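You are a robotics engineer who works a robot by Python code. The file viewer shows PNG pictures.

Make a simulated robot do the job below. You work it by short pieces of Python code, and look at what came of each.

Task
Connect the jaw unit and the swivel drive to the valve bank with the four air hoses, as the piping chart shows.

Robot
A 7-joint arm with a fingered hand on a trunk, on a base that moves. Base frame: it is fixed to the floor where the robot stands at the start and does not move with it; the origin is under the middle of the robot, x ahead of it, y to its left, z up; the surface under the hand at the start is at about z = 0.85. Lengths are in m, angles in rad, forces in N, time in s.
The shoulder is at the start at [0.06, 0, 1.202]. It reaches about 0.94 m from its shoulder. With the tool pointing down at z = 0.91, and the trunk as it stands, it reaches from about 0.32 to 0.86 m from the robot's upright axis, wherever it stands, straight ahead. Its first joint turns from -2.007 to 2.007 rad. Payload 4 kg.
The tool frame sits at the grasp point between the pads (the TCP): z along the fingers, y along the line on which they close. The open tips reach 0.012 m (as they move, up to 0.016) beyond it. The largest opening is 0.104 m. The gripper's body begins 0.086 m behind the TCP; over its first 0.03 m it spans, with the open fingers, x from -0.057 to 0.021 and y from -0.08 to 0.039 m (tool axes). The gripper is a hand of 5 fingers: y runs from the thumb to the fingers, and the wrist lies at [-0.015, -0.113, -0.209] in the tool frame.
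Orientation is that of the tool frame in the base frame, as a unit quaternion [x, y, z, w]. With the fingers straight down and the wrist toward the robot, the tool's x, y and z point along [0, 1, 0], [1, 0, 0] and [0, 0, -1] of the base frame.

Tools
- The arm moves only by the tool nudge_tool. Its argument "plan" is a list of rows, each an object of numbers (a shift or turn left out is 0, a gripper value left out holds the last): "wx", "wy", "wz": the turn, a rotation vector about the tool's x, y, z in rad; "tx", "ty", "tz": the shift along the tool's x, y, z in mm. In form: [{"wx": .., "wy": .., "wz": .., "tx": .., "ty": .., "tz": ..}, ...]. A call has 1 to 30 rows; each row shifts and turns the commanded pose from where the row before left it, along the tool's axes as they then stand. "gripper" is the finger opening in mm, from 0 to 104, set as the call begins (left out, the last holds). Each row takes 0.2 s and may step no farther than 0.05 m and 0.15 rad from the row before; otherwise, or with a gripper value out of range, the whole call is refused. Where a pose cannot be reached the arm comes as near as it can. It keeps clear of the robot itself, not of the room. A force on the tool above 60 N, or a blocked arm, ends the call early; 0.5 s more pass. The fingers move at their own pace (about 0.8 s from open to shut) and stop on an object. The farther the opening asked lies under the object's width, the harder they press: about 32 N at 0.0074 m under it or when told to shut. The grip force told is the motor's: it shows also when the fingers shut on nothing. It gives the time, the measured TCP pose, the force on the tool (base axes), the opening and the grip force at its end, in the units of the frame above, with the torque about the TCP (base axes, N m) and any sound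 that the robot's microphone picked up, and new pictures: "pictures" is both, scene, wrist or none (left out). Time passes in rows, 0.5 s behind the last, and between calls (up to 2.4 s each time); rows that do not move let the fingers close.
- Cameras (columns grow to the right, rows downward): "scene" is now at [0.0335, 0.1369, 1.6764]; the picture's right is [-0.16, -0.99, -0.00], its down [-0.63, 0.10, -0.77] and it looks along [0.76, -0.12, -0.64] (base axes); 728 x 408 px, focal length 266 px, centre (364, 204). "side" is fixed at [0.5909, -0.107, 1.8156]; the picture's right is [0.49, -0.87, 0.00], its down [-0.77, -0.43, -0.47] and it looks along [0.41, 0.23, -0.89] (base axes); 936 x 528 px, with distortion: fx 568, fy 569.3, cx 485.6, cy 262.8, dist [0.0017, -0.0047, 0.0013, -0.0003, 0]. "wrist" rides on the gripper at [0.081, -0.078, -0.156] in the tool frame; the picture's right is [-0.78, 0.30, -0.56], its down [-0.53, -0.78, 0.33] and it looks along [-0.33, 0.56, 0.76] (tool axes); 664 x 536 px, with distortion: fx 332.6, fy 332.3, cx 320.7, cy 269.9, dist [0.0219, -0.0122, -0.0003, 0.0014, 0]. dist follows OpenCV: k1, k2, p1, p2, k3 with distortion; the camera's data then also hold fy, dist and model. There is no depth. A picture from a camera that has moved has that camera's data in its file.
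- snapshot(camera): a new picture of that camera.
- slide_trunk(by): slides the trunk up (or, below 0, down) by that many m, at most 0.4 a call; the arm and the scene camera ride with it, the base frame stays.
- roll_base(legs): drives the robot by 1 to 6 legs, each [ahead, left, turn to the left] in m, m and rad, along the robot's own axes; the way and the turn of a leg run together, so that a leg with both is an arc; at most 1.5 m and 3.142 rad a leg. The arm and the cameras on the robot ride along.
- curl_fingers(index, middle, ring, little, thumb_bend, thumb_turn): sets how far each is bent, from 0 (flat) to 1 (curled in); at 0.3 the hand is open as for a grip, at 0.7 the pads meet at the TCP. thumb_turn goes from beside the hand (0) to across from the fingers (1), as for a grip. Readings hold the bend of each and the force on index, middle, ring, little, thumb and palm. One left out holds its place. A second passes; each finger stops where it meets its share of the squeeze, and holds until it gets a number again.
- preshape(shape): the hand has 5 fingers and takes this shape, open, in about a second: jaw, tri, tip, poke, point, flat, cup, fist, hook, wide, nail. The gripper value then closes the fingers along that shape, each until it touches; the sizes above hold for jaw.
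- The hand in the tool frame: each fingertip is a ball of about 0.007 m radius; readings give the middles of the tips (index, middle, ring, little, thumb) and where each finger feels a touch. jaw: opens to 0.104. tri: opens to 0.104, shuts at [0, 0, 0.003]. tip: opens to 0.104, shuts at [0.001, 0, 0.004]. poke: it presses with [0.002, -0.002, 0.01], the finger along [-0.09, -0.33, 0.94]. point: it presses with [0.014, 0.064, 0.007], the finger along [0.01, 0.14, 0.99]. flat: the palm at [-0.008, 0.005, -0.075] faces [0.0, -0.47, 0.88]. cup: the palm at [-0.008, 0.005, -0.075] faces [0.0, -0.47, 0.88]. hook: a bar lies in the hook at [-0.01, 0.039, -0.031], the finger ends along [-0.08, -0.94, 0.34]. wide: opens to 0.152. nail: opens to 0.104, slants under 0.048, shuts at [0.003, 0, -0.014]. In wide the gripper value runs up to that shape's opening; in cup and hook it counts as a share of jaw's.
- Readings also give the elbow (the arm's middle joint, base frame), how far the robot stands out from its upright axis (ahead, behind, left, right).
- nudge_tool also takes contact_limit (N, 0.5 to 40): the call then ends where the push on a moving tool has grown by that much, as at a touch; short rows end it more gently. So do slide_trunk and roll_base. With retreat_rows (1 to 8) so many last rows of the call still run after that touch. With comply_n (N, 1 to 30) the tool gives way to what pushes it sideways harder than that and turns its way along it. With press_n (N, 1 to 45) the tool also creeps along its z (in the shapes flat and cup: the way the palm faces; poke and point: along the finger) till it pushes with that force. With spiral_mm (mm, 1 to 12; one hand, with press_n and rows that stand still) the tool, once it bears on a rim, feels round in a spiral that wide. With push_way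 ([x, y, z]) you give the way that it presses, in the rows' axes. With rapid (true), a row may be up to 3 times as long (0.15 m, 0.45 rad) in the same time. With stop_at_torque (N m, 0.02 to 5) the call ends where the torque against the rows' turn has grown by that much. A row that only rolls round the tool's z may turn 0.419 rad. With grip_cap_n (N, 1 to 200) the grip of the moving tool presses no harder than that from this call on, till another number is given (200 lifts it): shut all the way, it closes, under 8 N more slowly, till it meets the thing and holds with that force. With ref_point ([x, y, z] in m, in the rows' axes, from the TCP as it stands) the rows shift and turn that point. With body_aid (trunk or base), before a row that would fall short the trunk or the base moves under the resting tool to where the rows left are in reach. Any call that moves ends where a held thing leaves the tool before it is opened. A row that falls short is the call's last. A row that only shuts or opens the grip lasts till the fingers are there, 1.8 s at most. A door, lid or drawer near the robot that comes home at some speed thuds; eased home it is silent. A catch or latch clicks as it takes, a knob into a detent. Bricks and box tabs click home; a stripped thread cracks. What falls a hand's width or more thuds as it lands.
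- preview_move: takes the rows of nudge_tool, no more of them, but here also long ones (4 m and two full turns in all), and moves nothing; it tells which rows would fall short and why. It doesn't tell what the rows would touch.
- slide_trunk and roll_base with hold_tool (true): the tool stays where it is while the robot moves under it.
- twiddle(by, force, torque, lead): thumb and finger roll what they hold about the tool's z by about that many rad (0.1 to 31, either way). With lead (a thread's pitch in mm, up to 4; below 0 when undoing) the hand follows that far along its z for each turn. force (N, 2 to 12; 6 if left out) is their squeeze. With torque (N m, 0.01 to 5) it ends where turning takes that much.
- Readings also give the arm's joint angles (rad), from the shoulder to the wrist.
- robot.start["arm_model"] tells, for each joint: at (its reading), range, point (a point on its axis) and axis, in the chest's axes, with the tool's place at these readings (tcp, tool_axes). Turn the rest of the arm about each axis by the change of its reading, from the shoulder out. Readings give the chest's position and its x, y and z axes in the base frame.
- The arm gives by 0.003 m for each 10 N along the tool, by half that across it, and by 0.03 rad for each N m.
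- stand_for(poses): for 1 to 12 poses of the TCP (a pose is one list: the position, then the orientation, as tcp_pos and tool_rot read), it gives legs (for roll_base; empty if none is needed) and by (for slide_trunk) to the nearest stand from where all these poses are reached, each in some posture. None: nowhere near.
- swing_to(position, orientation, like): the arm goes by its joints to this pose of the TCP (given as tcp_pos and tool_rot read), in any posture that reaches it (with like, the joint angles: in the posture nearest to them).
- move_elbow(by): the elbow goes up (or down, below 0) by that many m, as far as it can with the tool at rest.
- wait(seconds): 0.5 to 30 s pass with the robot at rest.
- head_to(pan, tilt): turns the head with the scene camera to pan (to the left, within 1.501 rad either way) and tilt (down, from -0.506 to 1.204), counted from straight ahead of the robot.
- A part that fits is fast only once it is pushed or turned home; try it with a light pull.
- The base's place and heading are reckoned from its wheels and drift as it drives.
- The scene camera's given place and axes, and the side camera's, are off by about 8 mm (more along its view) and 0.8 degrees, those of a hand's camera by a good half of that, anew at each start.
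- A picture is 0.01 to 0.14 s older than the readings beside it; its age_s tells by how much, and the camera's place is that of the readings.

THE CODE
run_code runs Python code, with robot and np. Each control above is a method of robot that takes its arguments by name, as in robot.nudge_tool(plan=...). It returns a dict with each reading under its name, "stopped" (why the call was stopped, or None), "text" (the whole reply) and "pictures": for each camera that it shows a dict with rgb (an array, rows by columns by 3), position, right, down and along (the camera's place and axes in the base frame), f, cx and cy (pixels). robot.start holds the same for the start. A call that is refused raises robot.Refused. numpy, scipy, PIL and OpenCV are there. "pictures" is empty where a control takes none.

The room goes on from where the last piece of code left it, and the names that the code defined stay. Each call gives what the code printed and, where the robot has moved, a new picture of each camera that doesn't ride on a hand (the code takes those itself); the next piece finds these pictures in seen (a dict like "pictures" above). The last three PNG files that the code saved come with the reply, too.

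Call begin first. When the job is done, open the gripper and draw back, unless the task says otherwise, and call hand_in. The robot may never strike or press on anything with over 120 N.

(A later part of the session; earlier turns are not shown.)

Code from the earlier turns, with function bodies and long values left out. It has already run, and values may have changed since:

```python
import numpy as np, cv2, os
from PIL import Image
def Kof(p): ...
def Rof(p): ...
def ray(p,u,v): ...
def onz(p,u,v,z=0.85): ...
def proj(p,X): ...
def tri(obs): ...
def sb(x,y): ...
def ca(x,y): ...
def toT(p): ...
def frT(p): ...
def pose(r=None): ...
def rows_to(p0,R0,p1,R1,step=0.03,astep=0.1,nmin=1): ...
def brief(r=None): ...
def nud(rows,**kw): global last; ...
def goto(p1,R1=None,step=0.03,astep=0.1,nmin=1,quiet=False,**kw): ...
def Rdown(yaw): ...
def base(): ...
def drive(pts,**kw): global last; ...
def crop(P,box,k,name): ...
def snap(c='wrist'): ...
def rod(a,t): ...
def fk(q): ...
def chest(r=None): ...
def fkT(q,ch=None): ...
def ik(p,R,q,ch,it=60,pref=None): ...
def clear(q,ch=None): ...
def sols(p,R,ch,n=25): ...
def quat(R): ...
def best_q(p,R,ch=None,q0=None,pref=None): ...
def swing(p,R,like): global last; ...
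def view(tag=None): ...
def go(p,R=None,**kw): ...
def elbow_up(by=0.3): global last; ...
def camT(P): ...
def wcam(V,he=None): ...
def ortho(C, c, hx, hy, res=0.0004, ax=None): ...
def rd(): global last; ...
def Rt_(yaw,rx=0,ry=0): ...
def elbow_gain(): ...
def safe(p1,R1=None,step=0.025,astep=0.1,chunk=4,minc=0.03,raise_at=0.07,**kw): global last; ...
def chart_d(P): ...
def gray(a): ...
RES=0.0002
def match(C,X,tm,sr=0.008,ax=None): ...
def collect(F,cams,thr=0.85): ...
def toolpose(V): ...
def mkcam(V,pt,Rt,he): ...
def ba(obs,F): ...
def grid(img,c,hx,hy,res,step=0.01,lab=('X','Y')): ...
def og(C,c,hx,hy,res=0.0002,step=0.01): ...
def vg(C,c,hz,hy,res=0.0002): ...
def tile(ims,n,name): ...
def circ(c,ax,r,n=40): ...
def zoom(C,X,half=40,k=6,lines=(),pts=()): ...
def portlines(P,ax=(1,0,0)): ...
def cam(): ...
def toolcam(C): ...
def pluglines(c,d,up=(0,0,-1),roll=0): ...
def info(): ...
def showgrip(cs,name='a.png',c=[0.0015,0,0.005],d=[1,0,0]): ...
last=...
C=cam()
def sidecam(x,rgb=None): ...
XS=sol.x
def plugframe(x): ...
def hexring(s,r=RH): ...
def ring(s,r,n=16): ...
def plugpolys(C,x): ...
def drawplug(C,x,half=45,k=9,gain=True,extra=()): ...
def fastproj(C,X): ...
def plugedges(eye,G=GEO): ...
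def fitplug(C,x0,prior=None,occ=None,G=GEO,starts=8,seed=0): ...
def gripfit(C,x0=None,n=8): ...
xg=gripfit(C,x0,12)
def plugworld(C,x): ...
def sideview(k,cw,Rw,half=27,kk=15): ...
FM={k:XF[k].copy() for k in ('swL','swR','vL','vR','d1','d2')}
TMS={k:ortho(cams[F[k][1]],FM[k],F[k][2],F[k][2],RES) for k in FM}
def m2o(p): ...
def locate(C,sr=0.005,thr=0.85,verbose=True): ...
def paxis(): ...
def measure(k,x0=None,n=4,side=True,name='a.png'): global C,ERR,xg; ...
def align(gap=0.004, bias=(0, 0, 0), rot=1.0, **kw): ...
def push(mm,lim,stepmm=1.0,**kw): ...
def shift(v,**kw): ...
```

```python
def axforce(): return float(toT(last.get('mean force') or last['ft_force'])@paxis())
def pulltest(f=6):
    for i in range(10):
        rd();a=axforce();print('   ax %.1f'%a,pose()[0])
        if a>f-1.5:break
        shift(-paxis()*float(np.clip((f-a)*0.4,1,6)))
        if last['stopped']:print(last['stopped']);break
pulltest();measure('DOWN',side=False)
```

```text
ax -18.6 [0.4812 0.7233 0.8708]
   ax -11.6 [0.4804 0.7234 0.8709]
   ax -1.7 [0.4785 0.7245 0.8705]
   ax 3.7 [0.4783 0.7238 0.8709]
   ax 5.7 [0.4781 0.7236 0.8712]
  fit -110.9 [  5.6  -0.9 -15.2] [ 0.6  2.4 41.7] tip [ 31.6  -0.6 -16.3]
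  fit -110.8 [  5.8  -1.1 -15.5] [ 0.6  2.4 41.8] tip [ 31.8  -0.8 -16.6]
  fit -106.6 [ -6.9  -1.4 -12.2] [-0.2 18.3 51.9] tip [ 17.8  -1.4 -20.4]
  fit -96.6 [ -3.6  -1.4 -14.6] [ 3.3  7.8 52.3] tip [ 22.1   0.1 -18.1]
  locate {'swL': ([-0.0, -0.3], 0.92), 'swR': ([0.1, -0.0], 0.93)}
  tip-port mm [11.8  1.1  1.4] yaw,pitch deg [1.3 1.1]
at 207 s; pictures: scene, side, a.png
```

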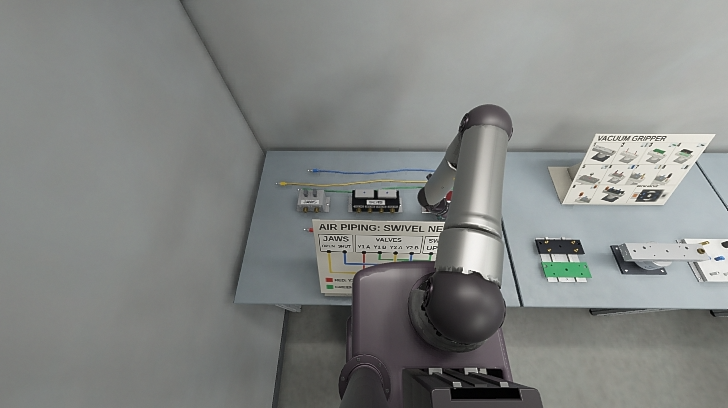

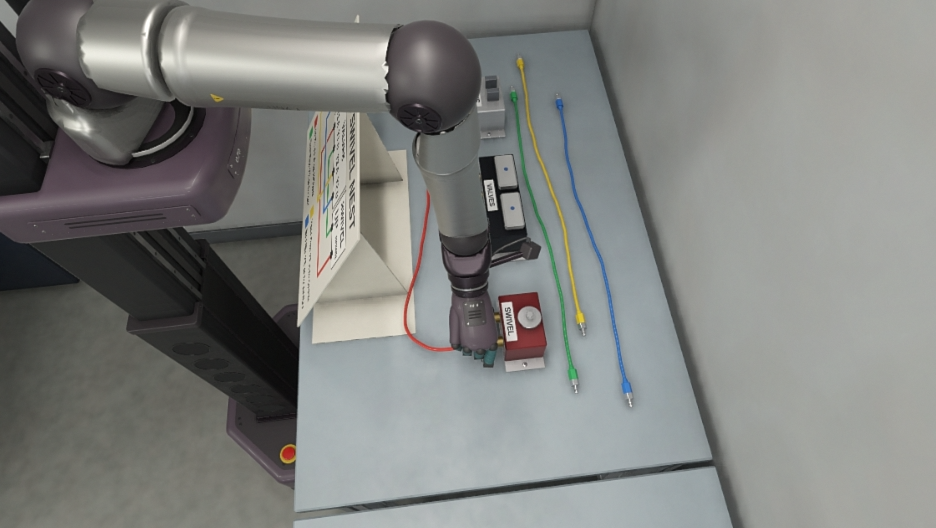

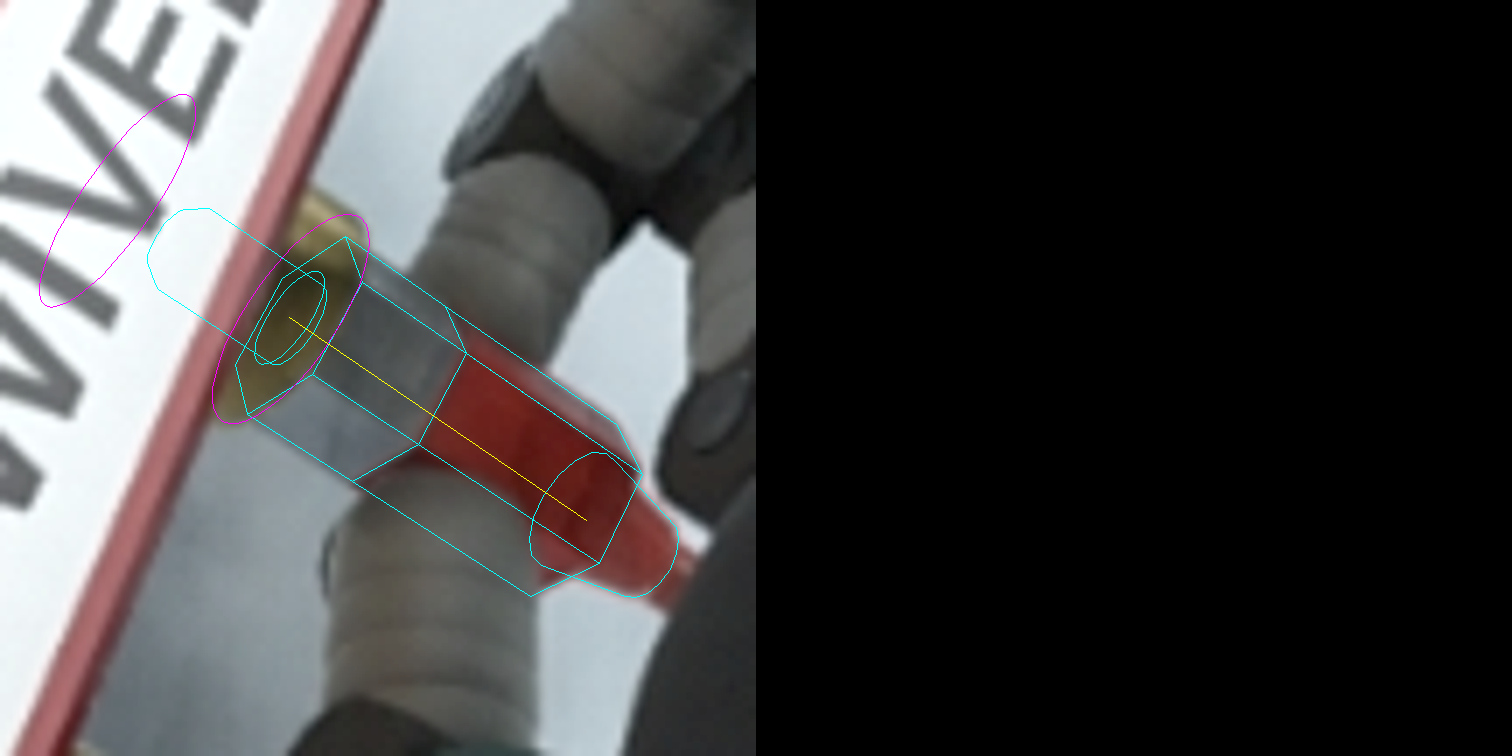

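```python
def release(up=0.10):
    for i in range(3):
        a=axforce()
        if abs(a)<2:break
        shift(paxis()*float(a*0.45));rd()
    nud([{}]*4,gripper=22,grip_cap_n=200);brief()
    p,R=pose();goto(p+[-0.003,0,0.025],step=0.008,quiet=True,contact_limit=8)
    if last['stopped']:brief();return
    safe(p+[-0.0,0,up],step=0.02)
release(0.11)
safe([0.52,0.9,1.0],Rdown(10))
def topview(name='a.png',z=0.857):
    Sx=sidecam(XS,snap('side')['rgb']);Image.fromarray(grid(ortho(Sx,[0.5,1.0,z],0.33,0.53,0.0007),[0.5,1.0],0.33,0.53,0.0007,0.05)).save(name)
topview()
```

```text
t 210.9 p [0.4803 0.7258 0.8709] x [ 0.999  0.024 -0.023] z [-0.023 -0.003 -1.   ] F [-0.4  0.6 -0.2] w 0.0221 g 0.1 stop None
   q [0.284, 1.527, 0.131, 1.562, 1.391, -0.764, -0.161] elb [0.434 0.799 1.428] ff [0.0, 0.0, 0.0, 0.0, 0.0, 0.0]
   ! mean force: [-0.49, -0.51, -0.22]
   ! joints allow a turn about the tool's z of: [4.712, -6.283]
t 215.3 p [0.4822 0.7251 0.9817] x [ 0.999  0.024 -0.024] z [-0.024 -0.006 -1.   ] F [-0.  -0.4 -0.6] w 0.0221 g 0.0 stop None
   q [0.312, 1.216, 0.168, 1.803, 1.489, -0.784, -0.264] elb [0.41  0.797 1.534] ff [0.0, 0.1, 0.0, 0.0, 0.1, 0.1]
   ! joints allow a turn about the tool's z of: [4.712, -1.92]
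   clear [(0.083, 0.226), (0.091, 0.222)]
t 218.0 p [0.5216 0.9004 1.0023] x [ 0.984  0.177 -0.004] z [-0.004 -0.    -1.   ] F [ 0.2  0.6 -0.7] w 0.0221 g 0.1 stop None
   q [0.028, 1.21, 0.36, 1.751, 1.66, -0.984, -0.276] elb [0.427 0.888 1.536] ff [0.1, 0.1, 0.0, 0.0, 0.1, 0.0]
   ! joints allow a turn about the tool's z of: [4.538, -2.269]
   clear [(0.1, 0.213), (0.111, 0.202)]
at 218 s; pictures: scene, side, a.png
```

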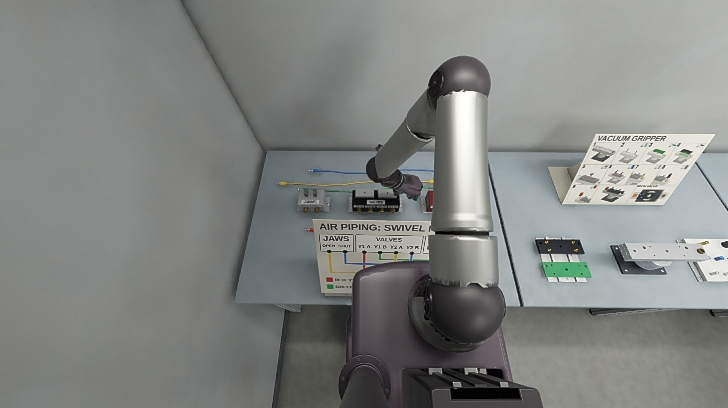

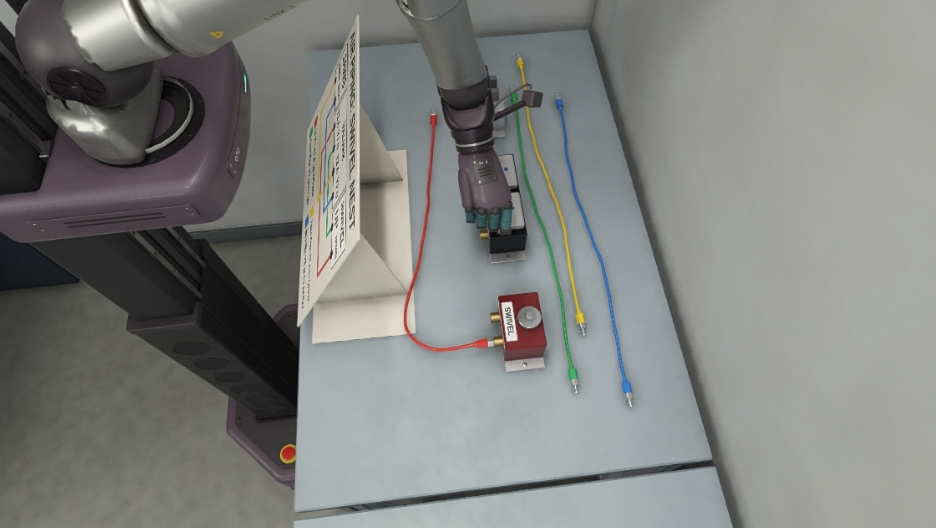

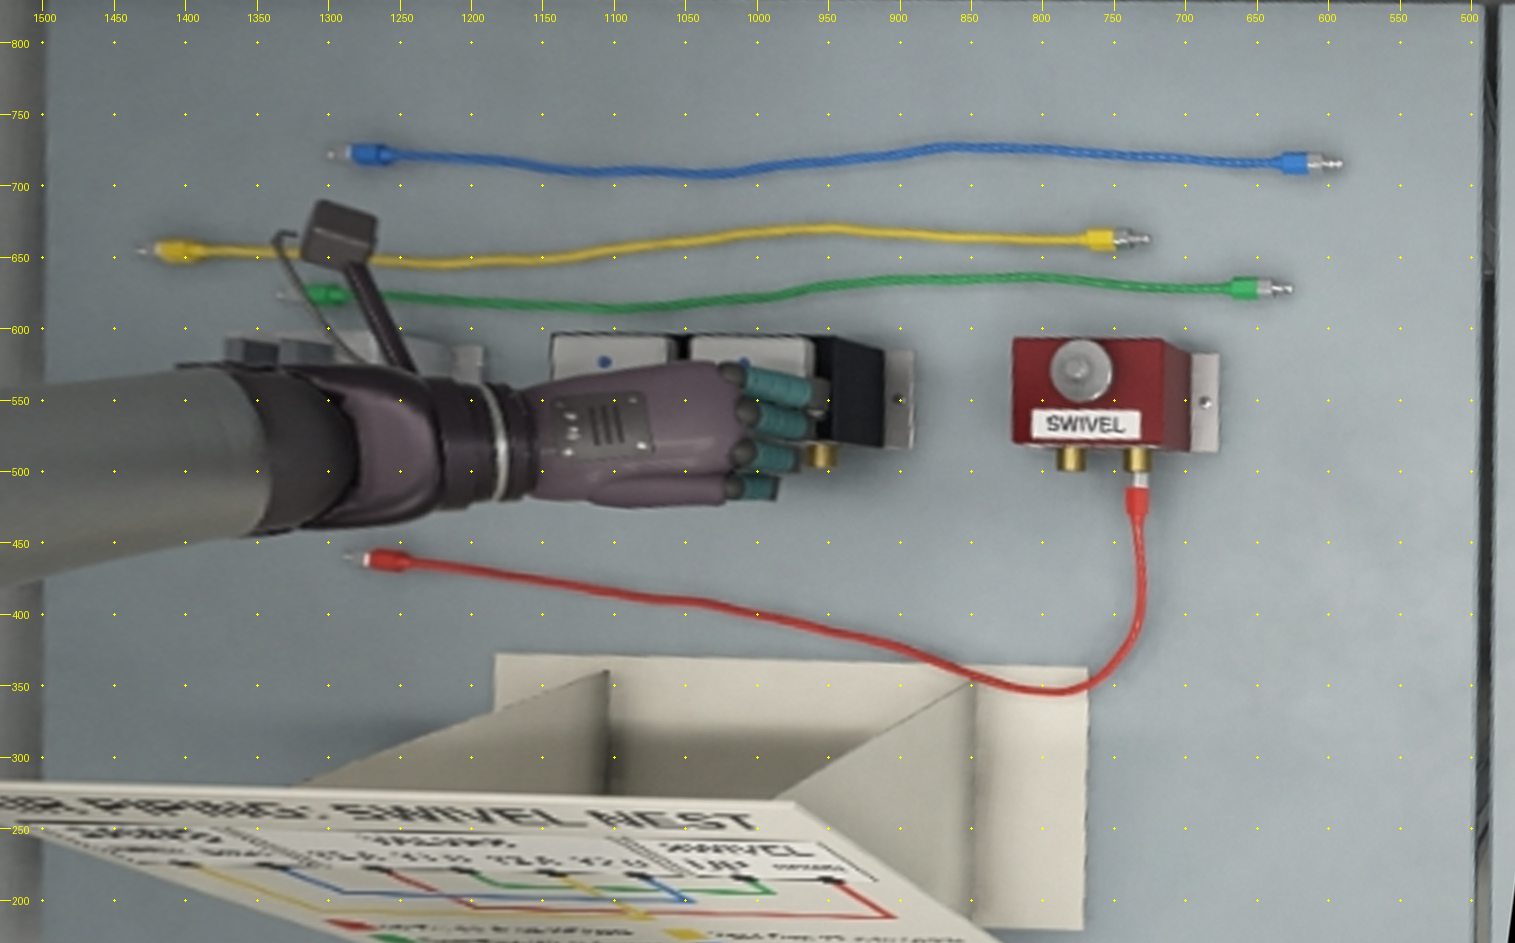

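```python
T=toolcam(C)
for uv in [(323,338),(318,377),(345,385)]:
    o,d=ray(T,*uv);print(o+d*(0.003-o[0])/d[0])
safe([0.52,0.9,1.02],Rdown(30))
drive([(0.045,1.115)],contact_limit=10)
C=cam();locate(C,sr=0.02);Image.fromarray(C['rgb']).save('a.png')
```

```text
[ 0.003 -0.011 -0.009]
[ 0.003  -0.0329 -0.0159]
[ 0.003  -0.0384 -0.0391]
t 220.0 p [0.5202 0.8996 1.0194] x [ 0.866  0.5   -0.   ] z [-0.001  0.001 -1.   ] F [0.4 0.5 0. ] w 0.0221 g 0.0 stop None
   q [0.021, 1.124, 0.304, 1.906, 1.365, -0.867, -0.297] elb [0.414 0.892 1.567] ff [0.1, 0.1, 0.0, 0.0, 0.1, 0.0]
   ! joints allow a turn about the tool's z of: [4.887, -4.887]
   clear [(0.079, 0.242)]
base [ 0.0466  1.105  -0.0025]
t 224.7 p [0.5259 1.1069 1.019 ] x [ 0.867  0.498 -0.   ] z [-0.001  0.001 -1.   ] F [0.3 0.6 1.1] w 0.0221 g 0.1 stop None
   q [0.021, 1.124, 0.304, 1.906, 1.363, -0.867, -0.297] elb [0.42  1.098 1.565] ff [0.0, 0.0, 0.0, 0.0, 0.0, 0.0]
  locate {'vL': ([1.6, -4.5], 0.96), 'd1': ([1.6, -4.3], 0.94), 'd2': ([1.7, -4.4], 0.96)}
at 225 s; pictures: scene, side, a.png
```

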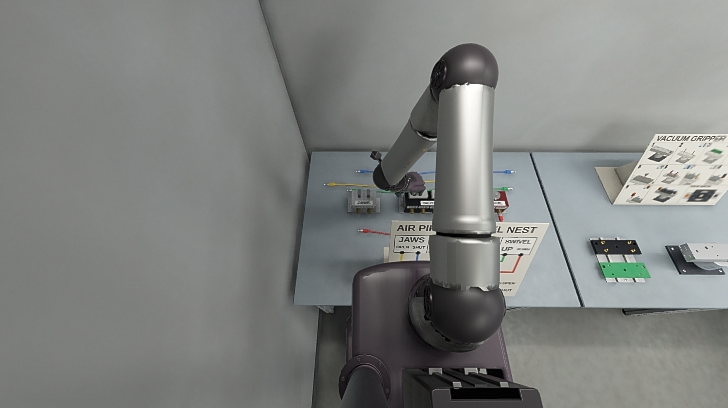

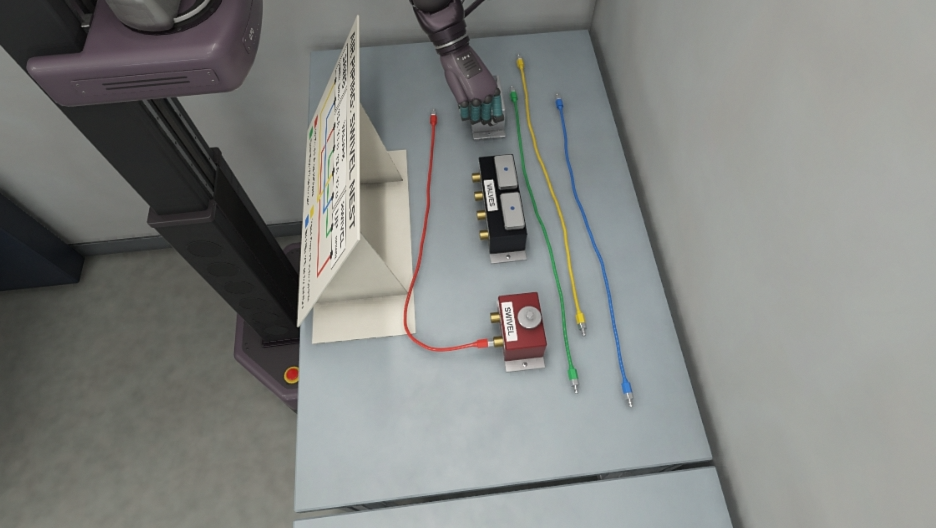

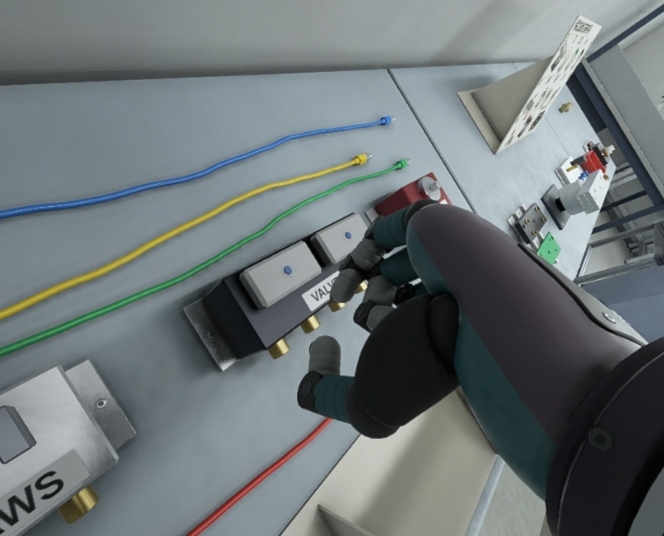

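```python
for n,uv,x in [('thtip',(323.7,355),0.0015),('thIP',(306,396),0.010),('thIP',(306,396),0.012),('itip',(345.7,286),0.0022),('iDIP',(347.5,260),0.010),('iDIP',(347.5,260),0.012),('iPIP',(374.5,225),0.012),('iPIP',(374.5,225),0.015)]:
    o,d=ray(T,*uv);print(n,o+d*(x-o[0])/d[0])
DO=np.array([0.0016,-0.0044,0]);OFF=np.array([0.012,-0.02,0])+DO
JV=[]
safe([0.53,1.24,1.02],Rdown(30));JV.append(cam())
safe([0.55,1.24,1.02],Rdown(80));JV.append(cam())
tile([c['rgb'] for c in JV],2,'a.png')
tile([og(c,[0.52,1.26,0.917],0.04,0.06) for c in JV]+[og(c,[0.44,1.26,0.8565],0.04,0.06) for c in JV],2,'b.png')
```

```text
thtip [ 0.0015 -0.0205 -0.0123]
thIP [ 0.01   -0.0451 -0.023 ]
thIP [ 0.012  -0.0461 -0.0266]
itip [ 0.0022  0.0213 -0.0145]
iDIP [ 0.01    0.0319 -0.0215]
iDIP [ 0.012   0.0288 -0.0252]
iPIP [ 0.012   0.0454 -0.042 ]
iPIP [ 0.015   0.04   -0.0468]
t 228.3 p [0.5273 1.2414 1.0215] x [ 0.867  0.498 -0.   ] z [-0.001  0.001 -1.   ] F [ 0.   0.  -0.3] w 0.0221 g 0.0 stop None
   q [-0.202, 1.192, 0.45, 1.726, 1.62, -1.051, -0.363] elb [0.423 1.171 1.545] ff [0.0, 0.0, 0.1, 0.1, 0.0, 0.1]
   ! joints allow a turn about the tool's z of: [4.712, -5.236]
   clear [(0.107, 0.234), (0.144, 0.171)]
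t 233.2 p [0.5495 1.2393 1.0212] x [0.18  0.984 0.001] z [ 0.004  0.    -1.   ] F [ 0.4 -0.8  0.1] w 0.0221 g 0.2 stop None
   q [-0.112, 1.119, 0.312, 1.925, 0.778, -0.716, -0.466] elb [0.414 1.14  1.566] ff [0.0, 0.0, 0.1, 0.0, 0.0, 0.0]
   ! joints allow a turn about the tool's z of: [5.585, -4.189]
   clear [(0.121, 0.167), (0.098, 0.171), (0.078, 0.191)]
at 234 s; pictures: scene, side, a.png, b.png
```

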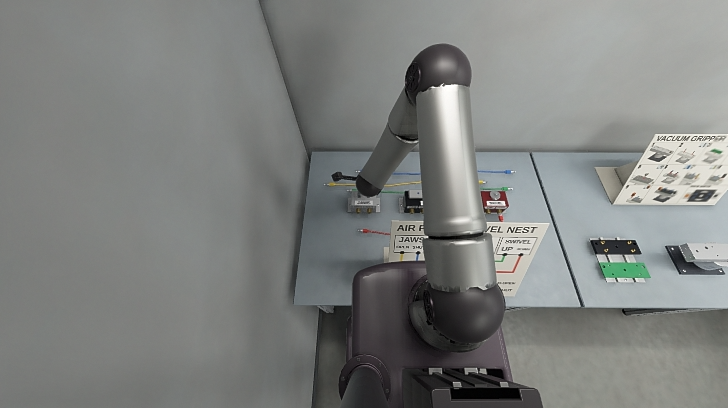

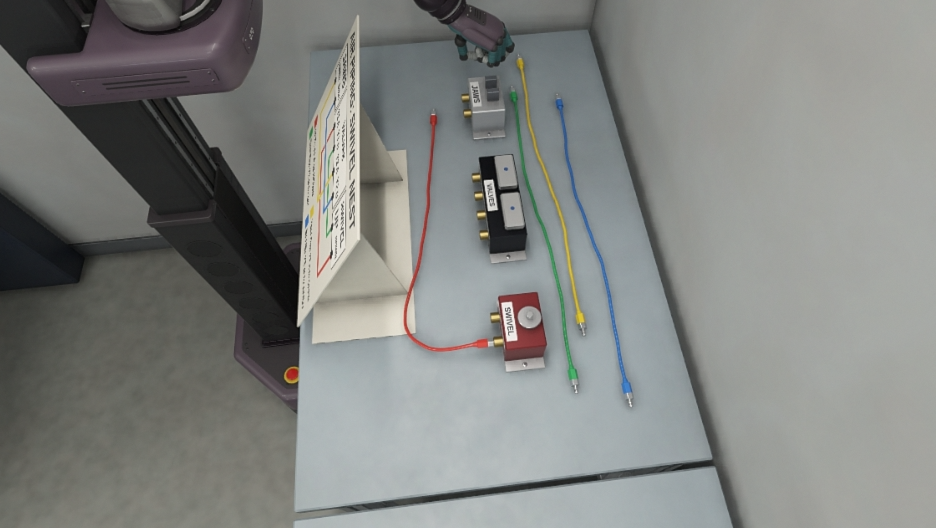

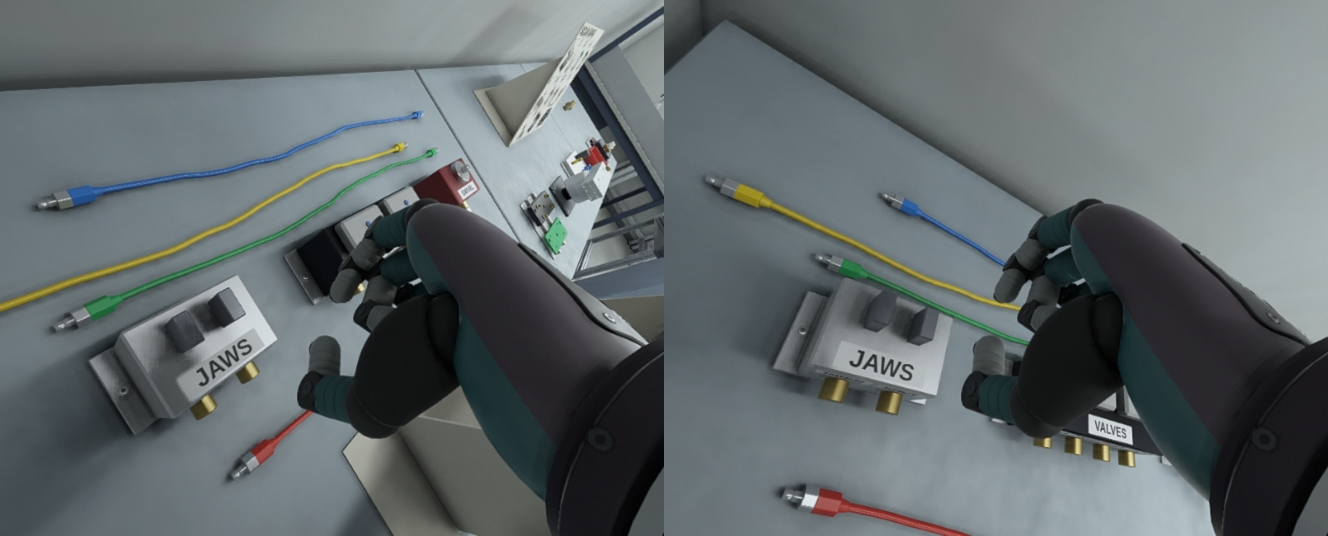

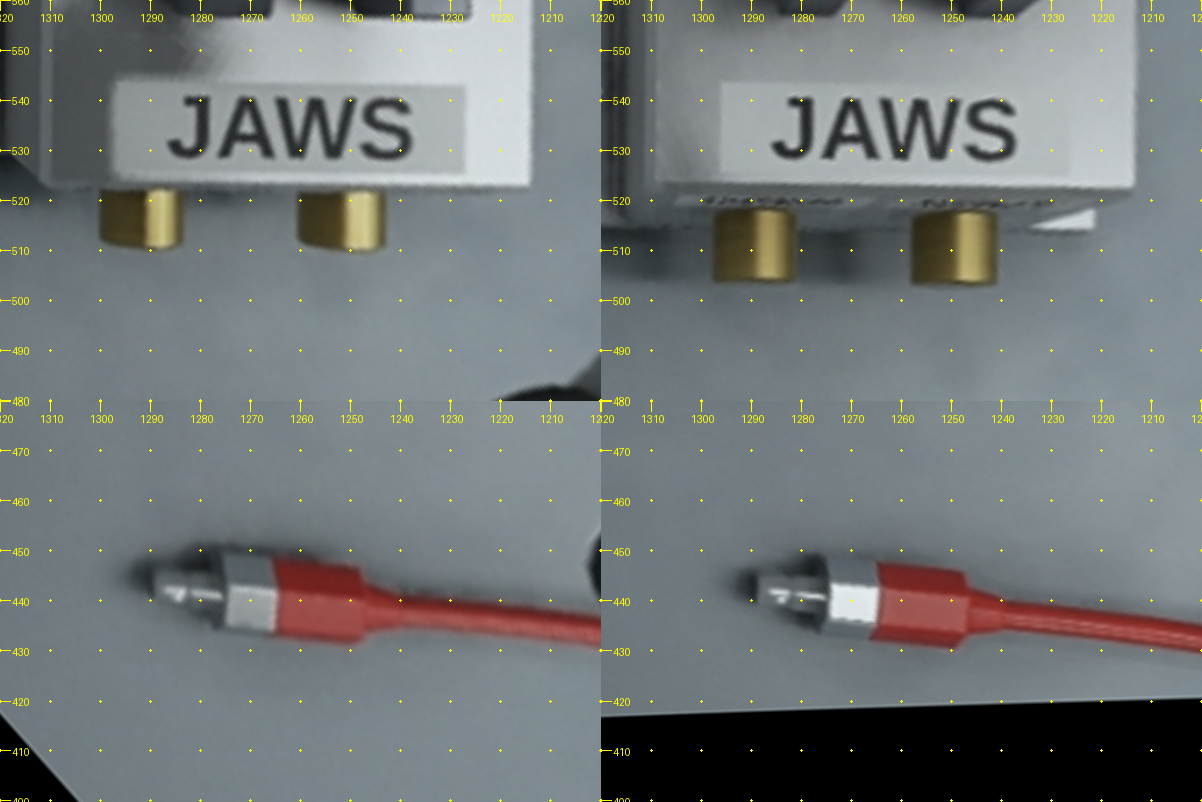

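```python
for k,y in (('jL',1.277),('jR',1.246)):
    X=np.array([0.534,y,0.917]);TMS[k]=ortho(JV[1],X,0.008,0.011,RES);FM[k]=X-DO
print(locate(JV[0]).keys(),locate(JV[1]).keys())
def tablefit(C,xy,yaw,z=0.8565,n=6,free=False,name='a.png'):
    x0=np.array([xy[0],xy[1],z,np.radians(yaw),0,0.])
    T=toolcam(C);ft=np.array(last['fingertips'])
    def prior(x): return 0.5*(((x[2]-z)/(0.003 if free else 0.0004))**2+(x[4]/(0.15 if free else 0.03))**2)
    out=fitplug(C,x0,prior,None,starts=n);x=out[0][1]
    print('  tablefit',[round(f) for f,_ in out],x[:3],np.degrees(x[3:]).round(1))
    raw,ov,o=drawplug(C,x,half=45,k=6);tile([raw,ov],2,name);return x
xp=tablefit(JV[1],(0.4405,1.2608),83.5)
def over(xp,h,R=None,back=0.0,side=0.0,**kw):
    yaw=np.degrees(xp[3]);R=Rdown(yaw) if R is None else R
    return safe(np.r_[xp[:2],xp[2]+h]-R@[0.005+back,-0.0005+side,-0.0135],R,**kw)
safe([0.47,1.275,0.99],Rdown(70))
over(xp,0.06,back=0.012,chunk=2)
```

```text
locate {'swL': ([0.0, 2.6], 0.88), 'swR': ([0.3, 2.6], 0.87), 'jL': ([0.2, 0.6], 0.99), 'jR': ([0.3, 0.6], 0.99)}
  locate {'vL': ([-0.8, -0.3], 0.95), 'vR': ([-0.8, -0.6], 0.96), 'jL': ([-0.0, 0.0], 1.0), 'jR': ([-0.0, -0.0], 1.0)}
dict_keys(['swL', 'swR', 'jL', 'jR']) dict_keys(['vL', 'vR', 'jL', 'jR'])
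  tablefit [-149, -149, -149, -149, -149, -127] [0.4397 1.2621 0.8565] [83.7 -1.4  0.3]
t 235.7 p [0.4714 1.2753 0.9894] x [0.339 0.941 0.002] z [ 0.003  0.001 -1.   ] F [ 0.  -0.5  0.3] w 0.0221 g 0.0 stop None
   q [-0.258, 1.243, 0.389, 1.986, 0.937, -0.963, -0.272] elb [0.423 1.193 1.524] ff [0.0, 0.0, 0.0, 0.0, 0.0, 0.0]
   ! joints allow a turn about the tool's z of: [5.061, -4.712]
   clear [(0.068, 0.145)]
HALT (0.004, 0.19)
t 237.6 p [0.4386 1.2446 0.9037] x [0.11  0.994 0.003] z [-0.003  0.003 -1.   ] F [ 0.4  0.5 -0.4] w 0.0221 g 0.1 stop None
   q [-0.234, 1.496, 0.253, 1.946, 0.494, -1.018, -0.136] elb [0.447 1.185 1.442] ff [0.1, 0.0, 0.0, 0.0, 0.0, 0.1]
   ! joints allow a turn about the tool's z of: [5.411, -6.283]
at 238 s; pictures: scene, side, a.png
```

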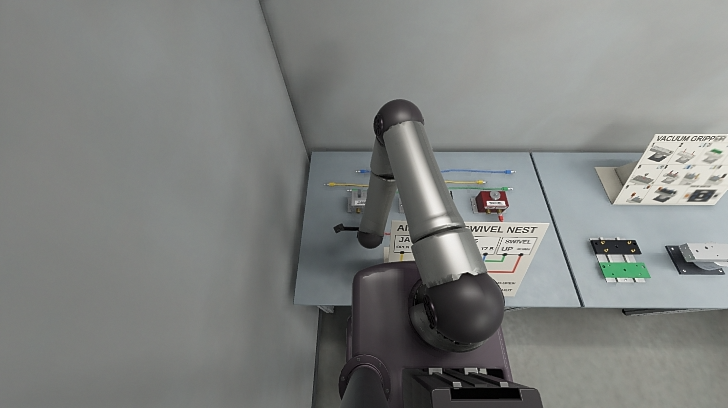

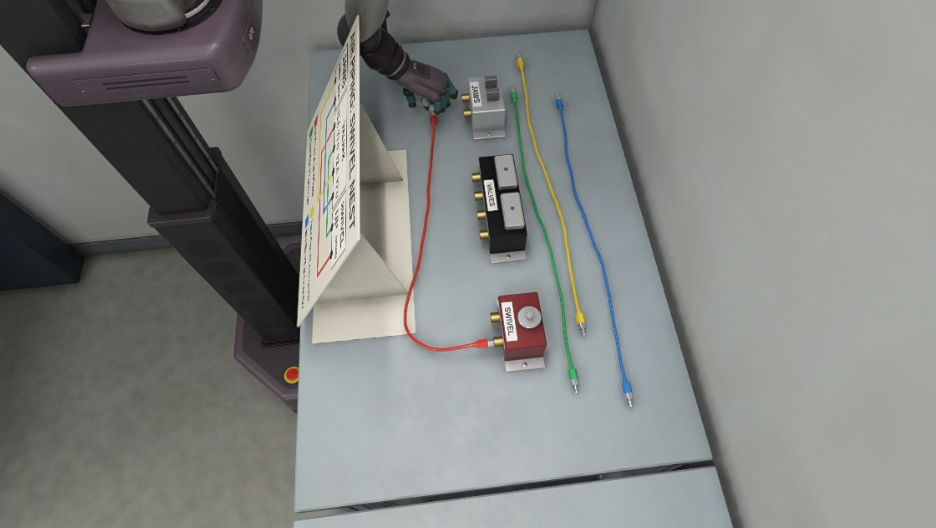

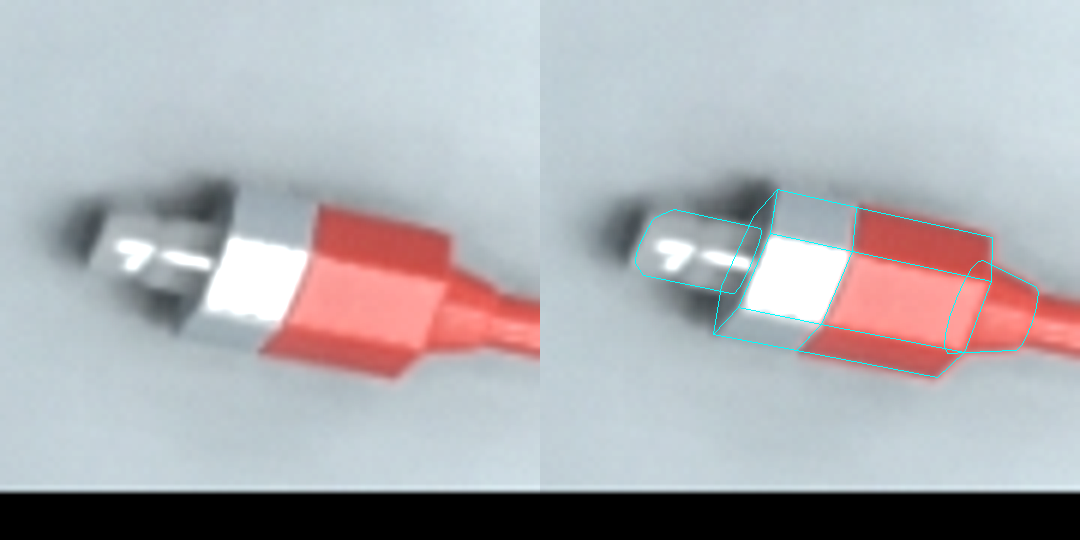

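```python
goto([0.46,1.285,0.95]);print(clear(last['joint angles']))
def family(p,R,ch=None,q0=None,n=14,ds=0.15):
    ch=ch or chest();q,e=ik(np.array(p),R,q0 if q0 is not None else last['joint angles'],ch);out=[q];p=np.array(p)
    for sg in(1,-1):
        qq=q.copy();prev=None
        for i in range(n):
            pp,RR,pts,axs=fkT(qq,ch);J=np.vstack([np.cross(axs,pp-pts).T,0.3*axs.T]);nv=np.linalg.svd(J)[2][-1]
            if prev is None: nv*=sg*np.sign(nv[2])
            elif nv@prev<0:nv=-nv
            prev=nv;qq,e=ik(p,R,qq+nv*ds,ch,it=10)
            if e>1e-3:break
            out=out+[qq] if sg>0 else [qq]+out
    return out
Rg=Rdown(83.7);pg=np.r_[xp[:3]]-Rg@[0.005,0,-0.0135]
for dy in (0,0.05):
    c_,Rc_=chest();ch=(c_+[0,dy,0],Rc_);print(dy)
    for q in family(pg,Rg,ch,n=12)[::2]:print(q.round(2),clear(q,ch),fkT(q,ch)[2][3].round(2))
print(fkT(last['joint angles'])[2][5])
```

```text
t 238.8 p [0.4585 1.2862 0.9524] x [0.11  0.994 0.002] z [-0.006  0.002 -1.   ] F [-0.4  0.   0.1] w 0.0221 g 0.0 stop None
   q [-0.293, 1.34, 0.312, 1.965, 0.672, -0.935, -0.241] elb [0.428 1.205 1.494] ff [0.0, 0.0, 0.0, 0.1, 0.0, 0.0]
   ! joints allow a turn about the tool's z of: [5.236, -1.396]
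(0.046, 0.15)
0
[-1.21  1.77 -0.46  1.76  0.37 -0.54  1.1 ] (0.051, 0.072) [0.23 1.43 1.34]
[-1.08  1.72 -0.37  1.76  0.46 -0.6   0.87] (0.051, 0.087) [0.27 1.41 1.36]
[-0.94  1.67 -0.27  1.76  0.51 -0.67  0.65] (0.051, 0.112) [0.31 1.39 1.38]
[-0.79  1.64 -0.15  1.76  0.54 -0.75  0.44] (0.05, 0.146) [0.35 1.35 1.39]
[-0.62  1.63 -0.02  1.76  0.55 -0.83  0.24] (0.046, 0.179) [0.39 1.31 1.39]
[-0.45  1.63  0.11  1.76  0.53 -0.92  0.05] (0.034, 0.179) [0.42 1.26 1.39]
[-0.28  1.66  0.24  1.76  0.49 -1.   -0.13] (0.02, 0.179) [0.44 1.2  1.38]
[-0.11  1.72  0.36  1.76  0.44 -1.08 -0.31] (0.009, 0.179) [0.45 1.15 1.36]
[ 0.05  1.79  0.48  1.76  0.37 -1.15 -0.5 ] (0.006, 0.179) [0.45 1.09 1.34]
[ 0.22  1.88  0.59  1.76  0.29 -1.21 -0.68] (0.006, 0.179) [0.43 1.04 1.3 ]
[ 0.37  1.99  0.69  1.76  0.2  -1.25 -0.87] (-0.002, 0.179) [0.4  0.99 1.27]
[ 0.52  2.11  0.77  1.76  0.11 -1.28 -1.06] (-0.019, 0.179) [0.36 0.96 1.23]
[ 0.68  2.24  0.83  1.76  0.01 -1.29 -1.24] (-0.05, 0.179) [0.32 0.93 1.19]
0.05
[-1.15  1.84 -0.49  1.81  0.27 -0.66  1.21] (0.051, 0.034) [0.24 1.47 1.32]
[-1.01  1.77 -0.41  1.81  0.33 -0.71  0.98] (0.051, 0.052) [0.29 1.45 1.34]
[-0.86  1.72 -0.31  1.81  0.37 -0.76  0.75] (0.051, 0.08) [0.33 1.42 1.36]
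[-0.7   1.67 -0.2   1.81  0.39 -0.82  0.54] (0.051, 0.118) [0.37 1.38 1.37]
[-0.53  1.65 -0.08  1.81  0.39 -0.89  0.33] (0.051, 0.165) [0.41 1.33 1.38]
[-0.36  1.65  0.04  1.81  0.38 -0.95  0.13] (0.043, 0.179) [0.43 1.28 1.38]
[-0.19  1.67  0.16  1.81  0.35 -1.01 -0.07] (0.028, 0.179) [0.45 1.22 1.38]
[-0.01  1.71  0.28  1.81  0.31 -1.07 -0.26] (0.012, 0.179) [0.45 1.16 1.36]
[ 0.16  1.77  0.4   1.81  0.26 -1.12 -0.46] (0.004, 0.179) [0.44 1.1  1.34]
[ 0.33  1.85  0.5   1.81  0.19 -1.16 -0.65] (0.0, 0.179) [0.42 1.05 1.32]
[ 0.5   1.94  0.6   1.81  0.12 -1.19 -0.85] (-0.01, 0.179) [0.39 1.   1.28]
[ 0.66  2.05  0.67  1.81  0.05 -1.21 -1.05] (-0.034, 0.179) [0.35 0.97 1.25]
[ 0.82  2.17  0.73  1.81 -0.03 -1.21 -1.24] (-0.043, 0.179) [0.3  0.95 1.21]
[0.3446 1.2827 1.1611]
at 239 s; pictures: scene, side
```

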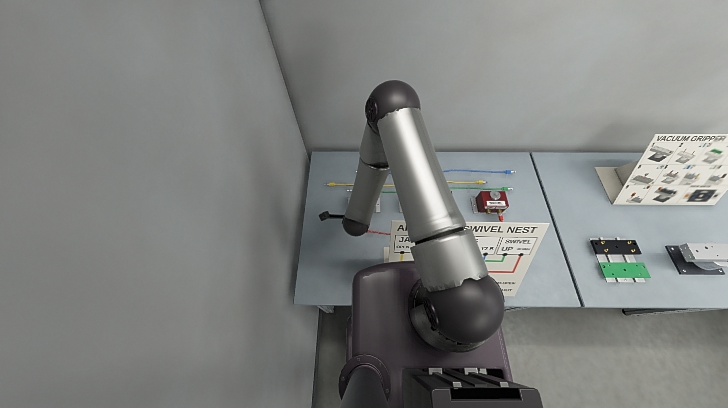

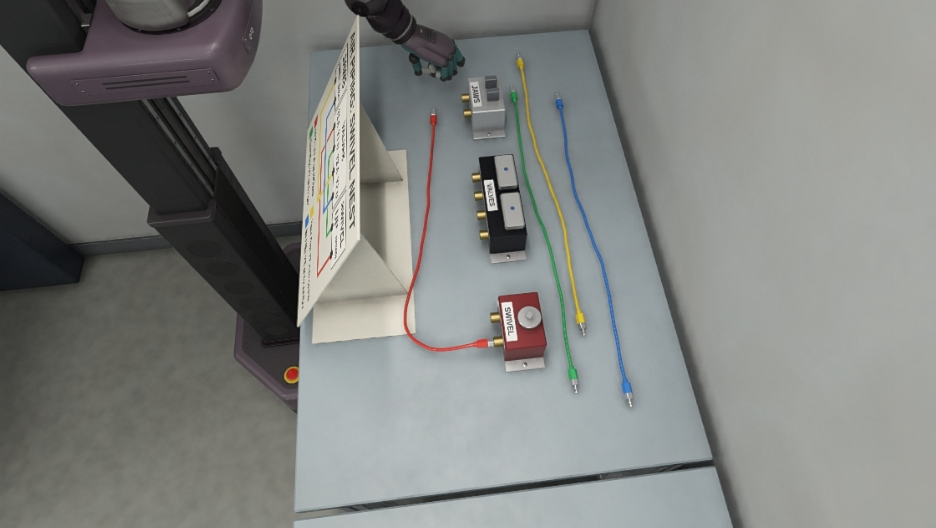

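```python
Rg=Rdown(79)
last=robot.move_elbow(by=0.02);brief()
nud([{}]*2,gripper=26)
pg=np.r_[xp[:3]]-Rg@[0.005,0,-0.0135]
goto(pg+[0.0,0.025,0.07],Rg);print(clear(last['joint angles']))
last=robot.move_elbow(by=0.02);brief();print(clear(last['joint angles']))
goto(pg+[0.0,0.0,0.02],Rg);print(clear(last['joint angles']))
C=cam();xp=tablefit(C,xp[:2],np.degrees(xp[3]))
```

```text
t 239.9 p [0.4594 1.2848 0.9543] x [0.111 0.994 0.003] z [-0.005  0.004 -1.   ] F [-0.  -0.4 -0.4] w 0.0221 g 0.1 stop None
   q [-0.529, 1.285, 0.094, 1.97, 0.668, -0.787, 0.005] elb [0.395 1.275 1.51 ] ff [0.1, 0.1, 0.1, 0.1, 0.0, 0.0]
t 243.0 p [0.4402 1.2839 0.9102] x [ 0.19   0.982 -0.   ] z [ 0.002 -0.001 -1.   ] F [-0.9 -0.4  0.3] w 0.0262 g 0.1 stop None
   q [-0.56, 1.428, 0.119, 1.892, 0.737, -0.859, 0.056] elb [0.396 1.288 1.462] ff [0.0, 0.0, 0.0, 0.1, 0.0, 0.0]
   ! joints allow a turn about the tool's z of: [5.236, -6.283]
(0.061, 0.145)
t 243.5 p [0.4397 1.2828 0.9137] x [ 0.19   0.982 -0.   ] z [ 0.002 -0.001 -1.   ] F [-0.7  0.6 -0.7] w 0.0262 g 0.0 stop None
   q [-0.559, 1.421, 0.119, 1.899, 0.738, -0.857, 0.054] elb [0.397 1.288 1.466] ff [0.0, 0.1, 0.0, 0.0, 0.1, 0.0]
(0.061, 0.146)
t 244.5 p [0.4401 1.2567 0.8606] x [0.19  0.982 0.002] z [ 0.001  0.002 -1.   ] F [-0.6 -0.9  0.8] w 0.0262 g 0.1 stop None
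   q [-0.515, 1.581, 0.084, 1.794, 0.628, -0.887, 0.117] elb [0.409 1.276 1.409] ff [0.0, 0.1, 0.0, 0.1, 0.0, 0.0]
   ! joints allow a turn about the tool's z of: [5.236, -6.283]
(0.042, 0.172)
  tablefit [-140, -140, -140, -140, -140, -140] [0.4388 1.2626 0.8565] [84.5 -1.7  0.5]
at 245 s; pictures: scene, side, a.png
```

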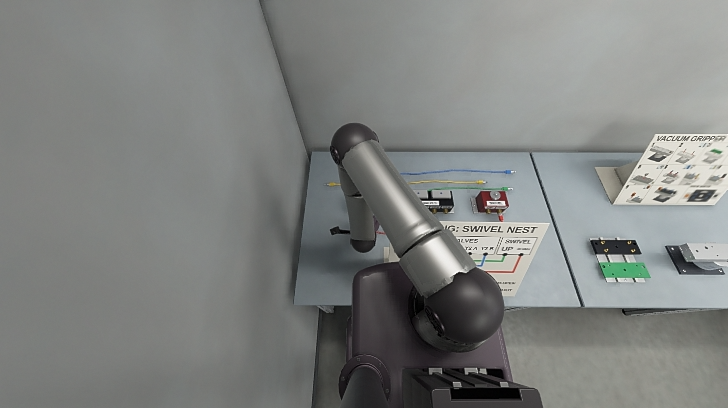

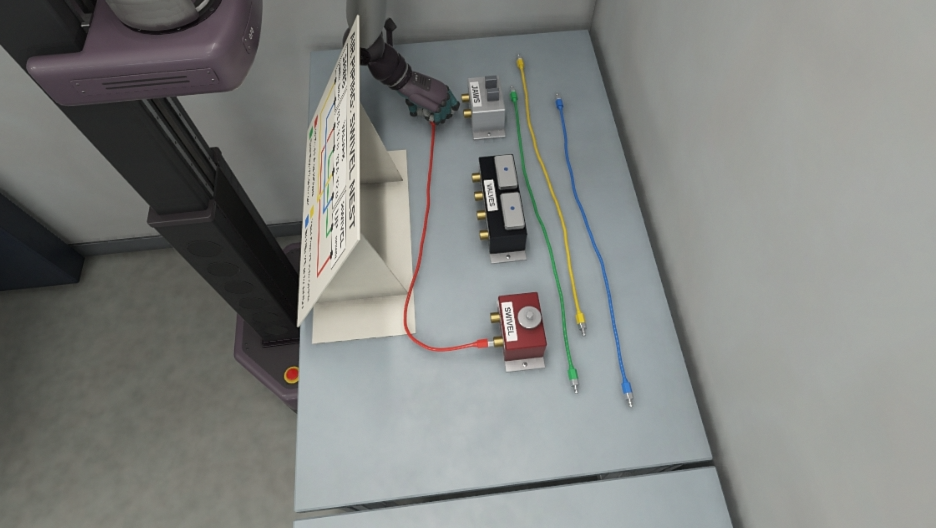

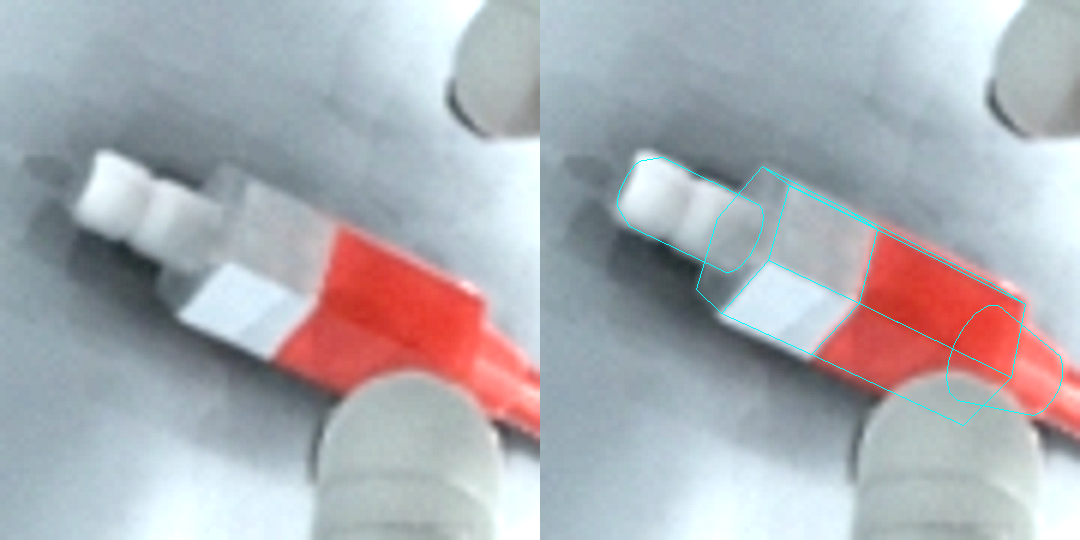

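```python
def pinch(xp,Rg,off=0.005,firm=(10,15,22)):
    global last
    pg=np.r_[xp[:3]]-Rg@[off,-0.0003,-0.0135]
    pt,Rt=C['tool'];nud(rows_to(pt,Rt,pg+[0,0,0.004],Rg,0.008,0.05))
    nud([{}]*8,press_n=3);brief();info()
    nud([{}]*6,press_n=3,gripper=0,grip_cap_n=5);brief();info()
    nud([dict(tz=-4),dict(tz=-6),dict(tz=-6)])
    if last['stopped'] or last['gripper_width']<0.006:brief();return False
    for f in firm:
        nud([{}]*5,gripper=0,grip_cap_n=f)
        if last['gripper_width']<0.006:break
    brief();info();return last['gripper_width']>0.006
def look(x0=None,n=10,name='a.png'):
    global C,xg
    C=cam();xg=gripfit(C,x0,n);raw,ov,o=drawplug(toolcam(C),xg,k=7);tile([raw,ov],2,name)
ok=pinch(xp,Rdown(81));print(ok,clear(last['joint angles']));look()
```

```text
t 247.7 p [0.4364 1.2587 0.8426] x [0.159 0.987 0.002] z [ 0.001  0.002 -1.   ] F [0.  0.9 3.8] w 0.0267 g 0.1 stop None
   q [-0.522, 1.632, 0.079, 1.752, 0.602, -0.888, 0.115] elb [0.407 1.279 1.391] ff [2.9, 0.0, 0.0, 0.0, 0.5, 0.0]
   ! mean force: [-0.03, -0.06, 0.99]
   ! touch: [[0.006, 0.016, -0.0076], -, -, -, [0.0014, -0.0213, -0.007]]
   ! joints allow a turn about the tool's z of: [5.411, -3.84]
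   tips [[0.0018, 0.02, -0.014], [-0.0095, -0.0038, -0.0473], [0.0021, -0.0215, -0.0146]] touch [[0.006, 0.016, -0.0076], None, None, None, [0.0014, -0.0213, -0.007]]
t 249.6 p [0.4365 1.2596 0.8425] x [0.16  0.987 0.   ] z [-0.002  0.001 -1.   ] F [ 0.2 -0.6  2.8] w 0.0116 g 4.6 stop None
   q [-0.522, 1.63, 0.08, 1.752, 0.604, -0.887, 0.113] elb [0.407 1.28  1.394] ff [7.2, 0.0, 0.1, 0.0, 5.1, 0.0]
   ! mean force: [-0.08, -0.67, 2.95]
   ! touch: [[0.0037, 0.0104, -0.0108], -, -, -, [0.0031, -0.0091, -0.0145]]
   ! joints allow a turn about the tool's z of: [5.411, -3.84]
   tips [[0.003, 0.0115, -0.0143], [-0.0084, -0.0037, -0.0559], [0.0032, -0.0145, -0.0157]] touch [[0.0037, 0.0104, -0.0108], None, None, None, [0.0031, -0.0091, -0.0145]]
t 254.7 p [0.4365 1.2587 0.8553] x [0.16  0.987 0.   ] z [-0.002  0.001 -1.   ] F [0.6 0.2 0.4] w 0.0083 g 22.1 stop None
   q [-0.52, 1.593, 0.082, 1.789, 0.606, -0.888, 0.113] elb [0.404 1.281 1.404] ff [18.3, 0.0, 0.0, 0.1, 18.2, 0.1]
   ! mean force: [0.11, 0.09, -0.29]
   ! touch: [[0.0018, 0.0062, -0.0141], -, -, -, [0.0036, -0.0092, -0.0142]]
   ! joints allow a turn about the tool's z of: [5.236, -6.283]
   tips [[0.0044, 0.0101, -0.0138], [-0.0085, -0.002, -0.0584], [0.0029, -0.0123, -0.0151]] touch [[0.0018, 0.0062, -0.0141], None, None, None, [0.0036, -0.0092, -0.0142]]
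True (0.042, 0.172)
  fit -143.2 [  5.5  -2.  -13.8] [-4.4  2.4 46.5] tip [ 31.4  -4.  -14.9]
  fit -143.2 [  5.4  -2.  -13.7] [-4.4  2.4 46.4] tip [ 31.3  -3.9 -14.8]
  fit -143.2 [  5.4  -2.  -13.7] [-4.4  2.4 46.4] tip [ 31.3  -4.  -14.8]
  fit -143.2 [  5.5  -2.1 -13.9] [-4.4  2.5 46.5] tip [ 31.4  -4.1 -15.1]
at 255 s; pictures: scene, side, a.png
```

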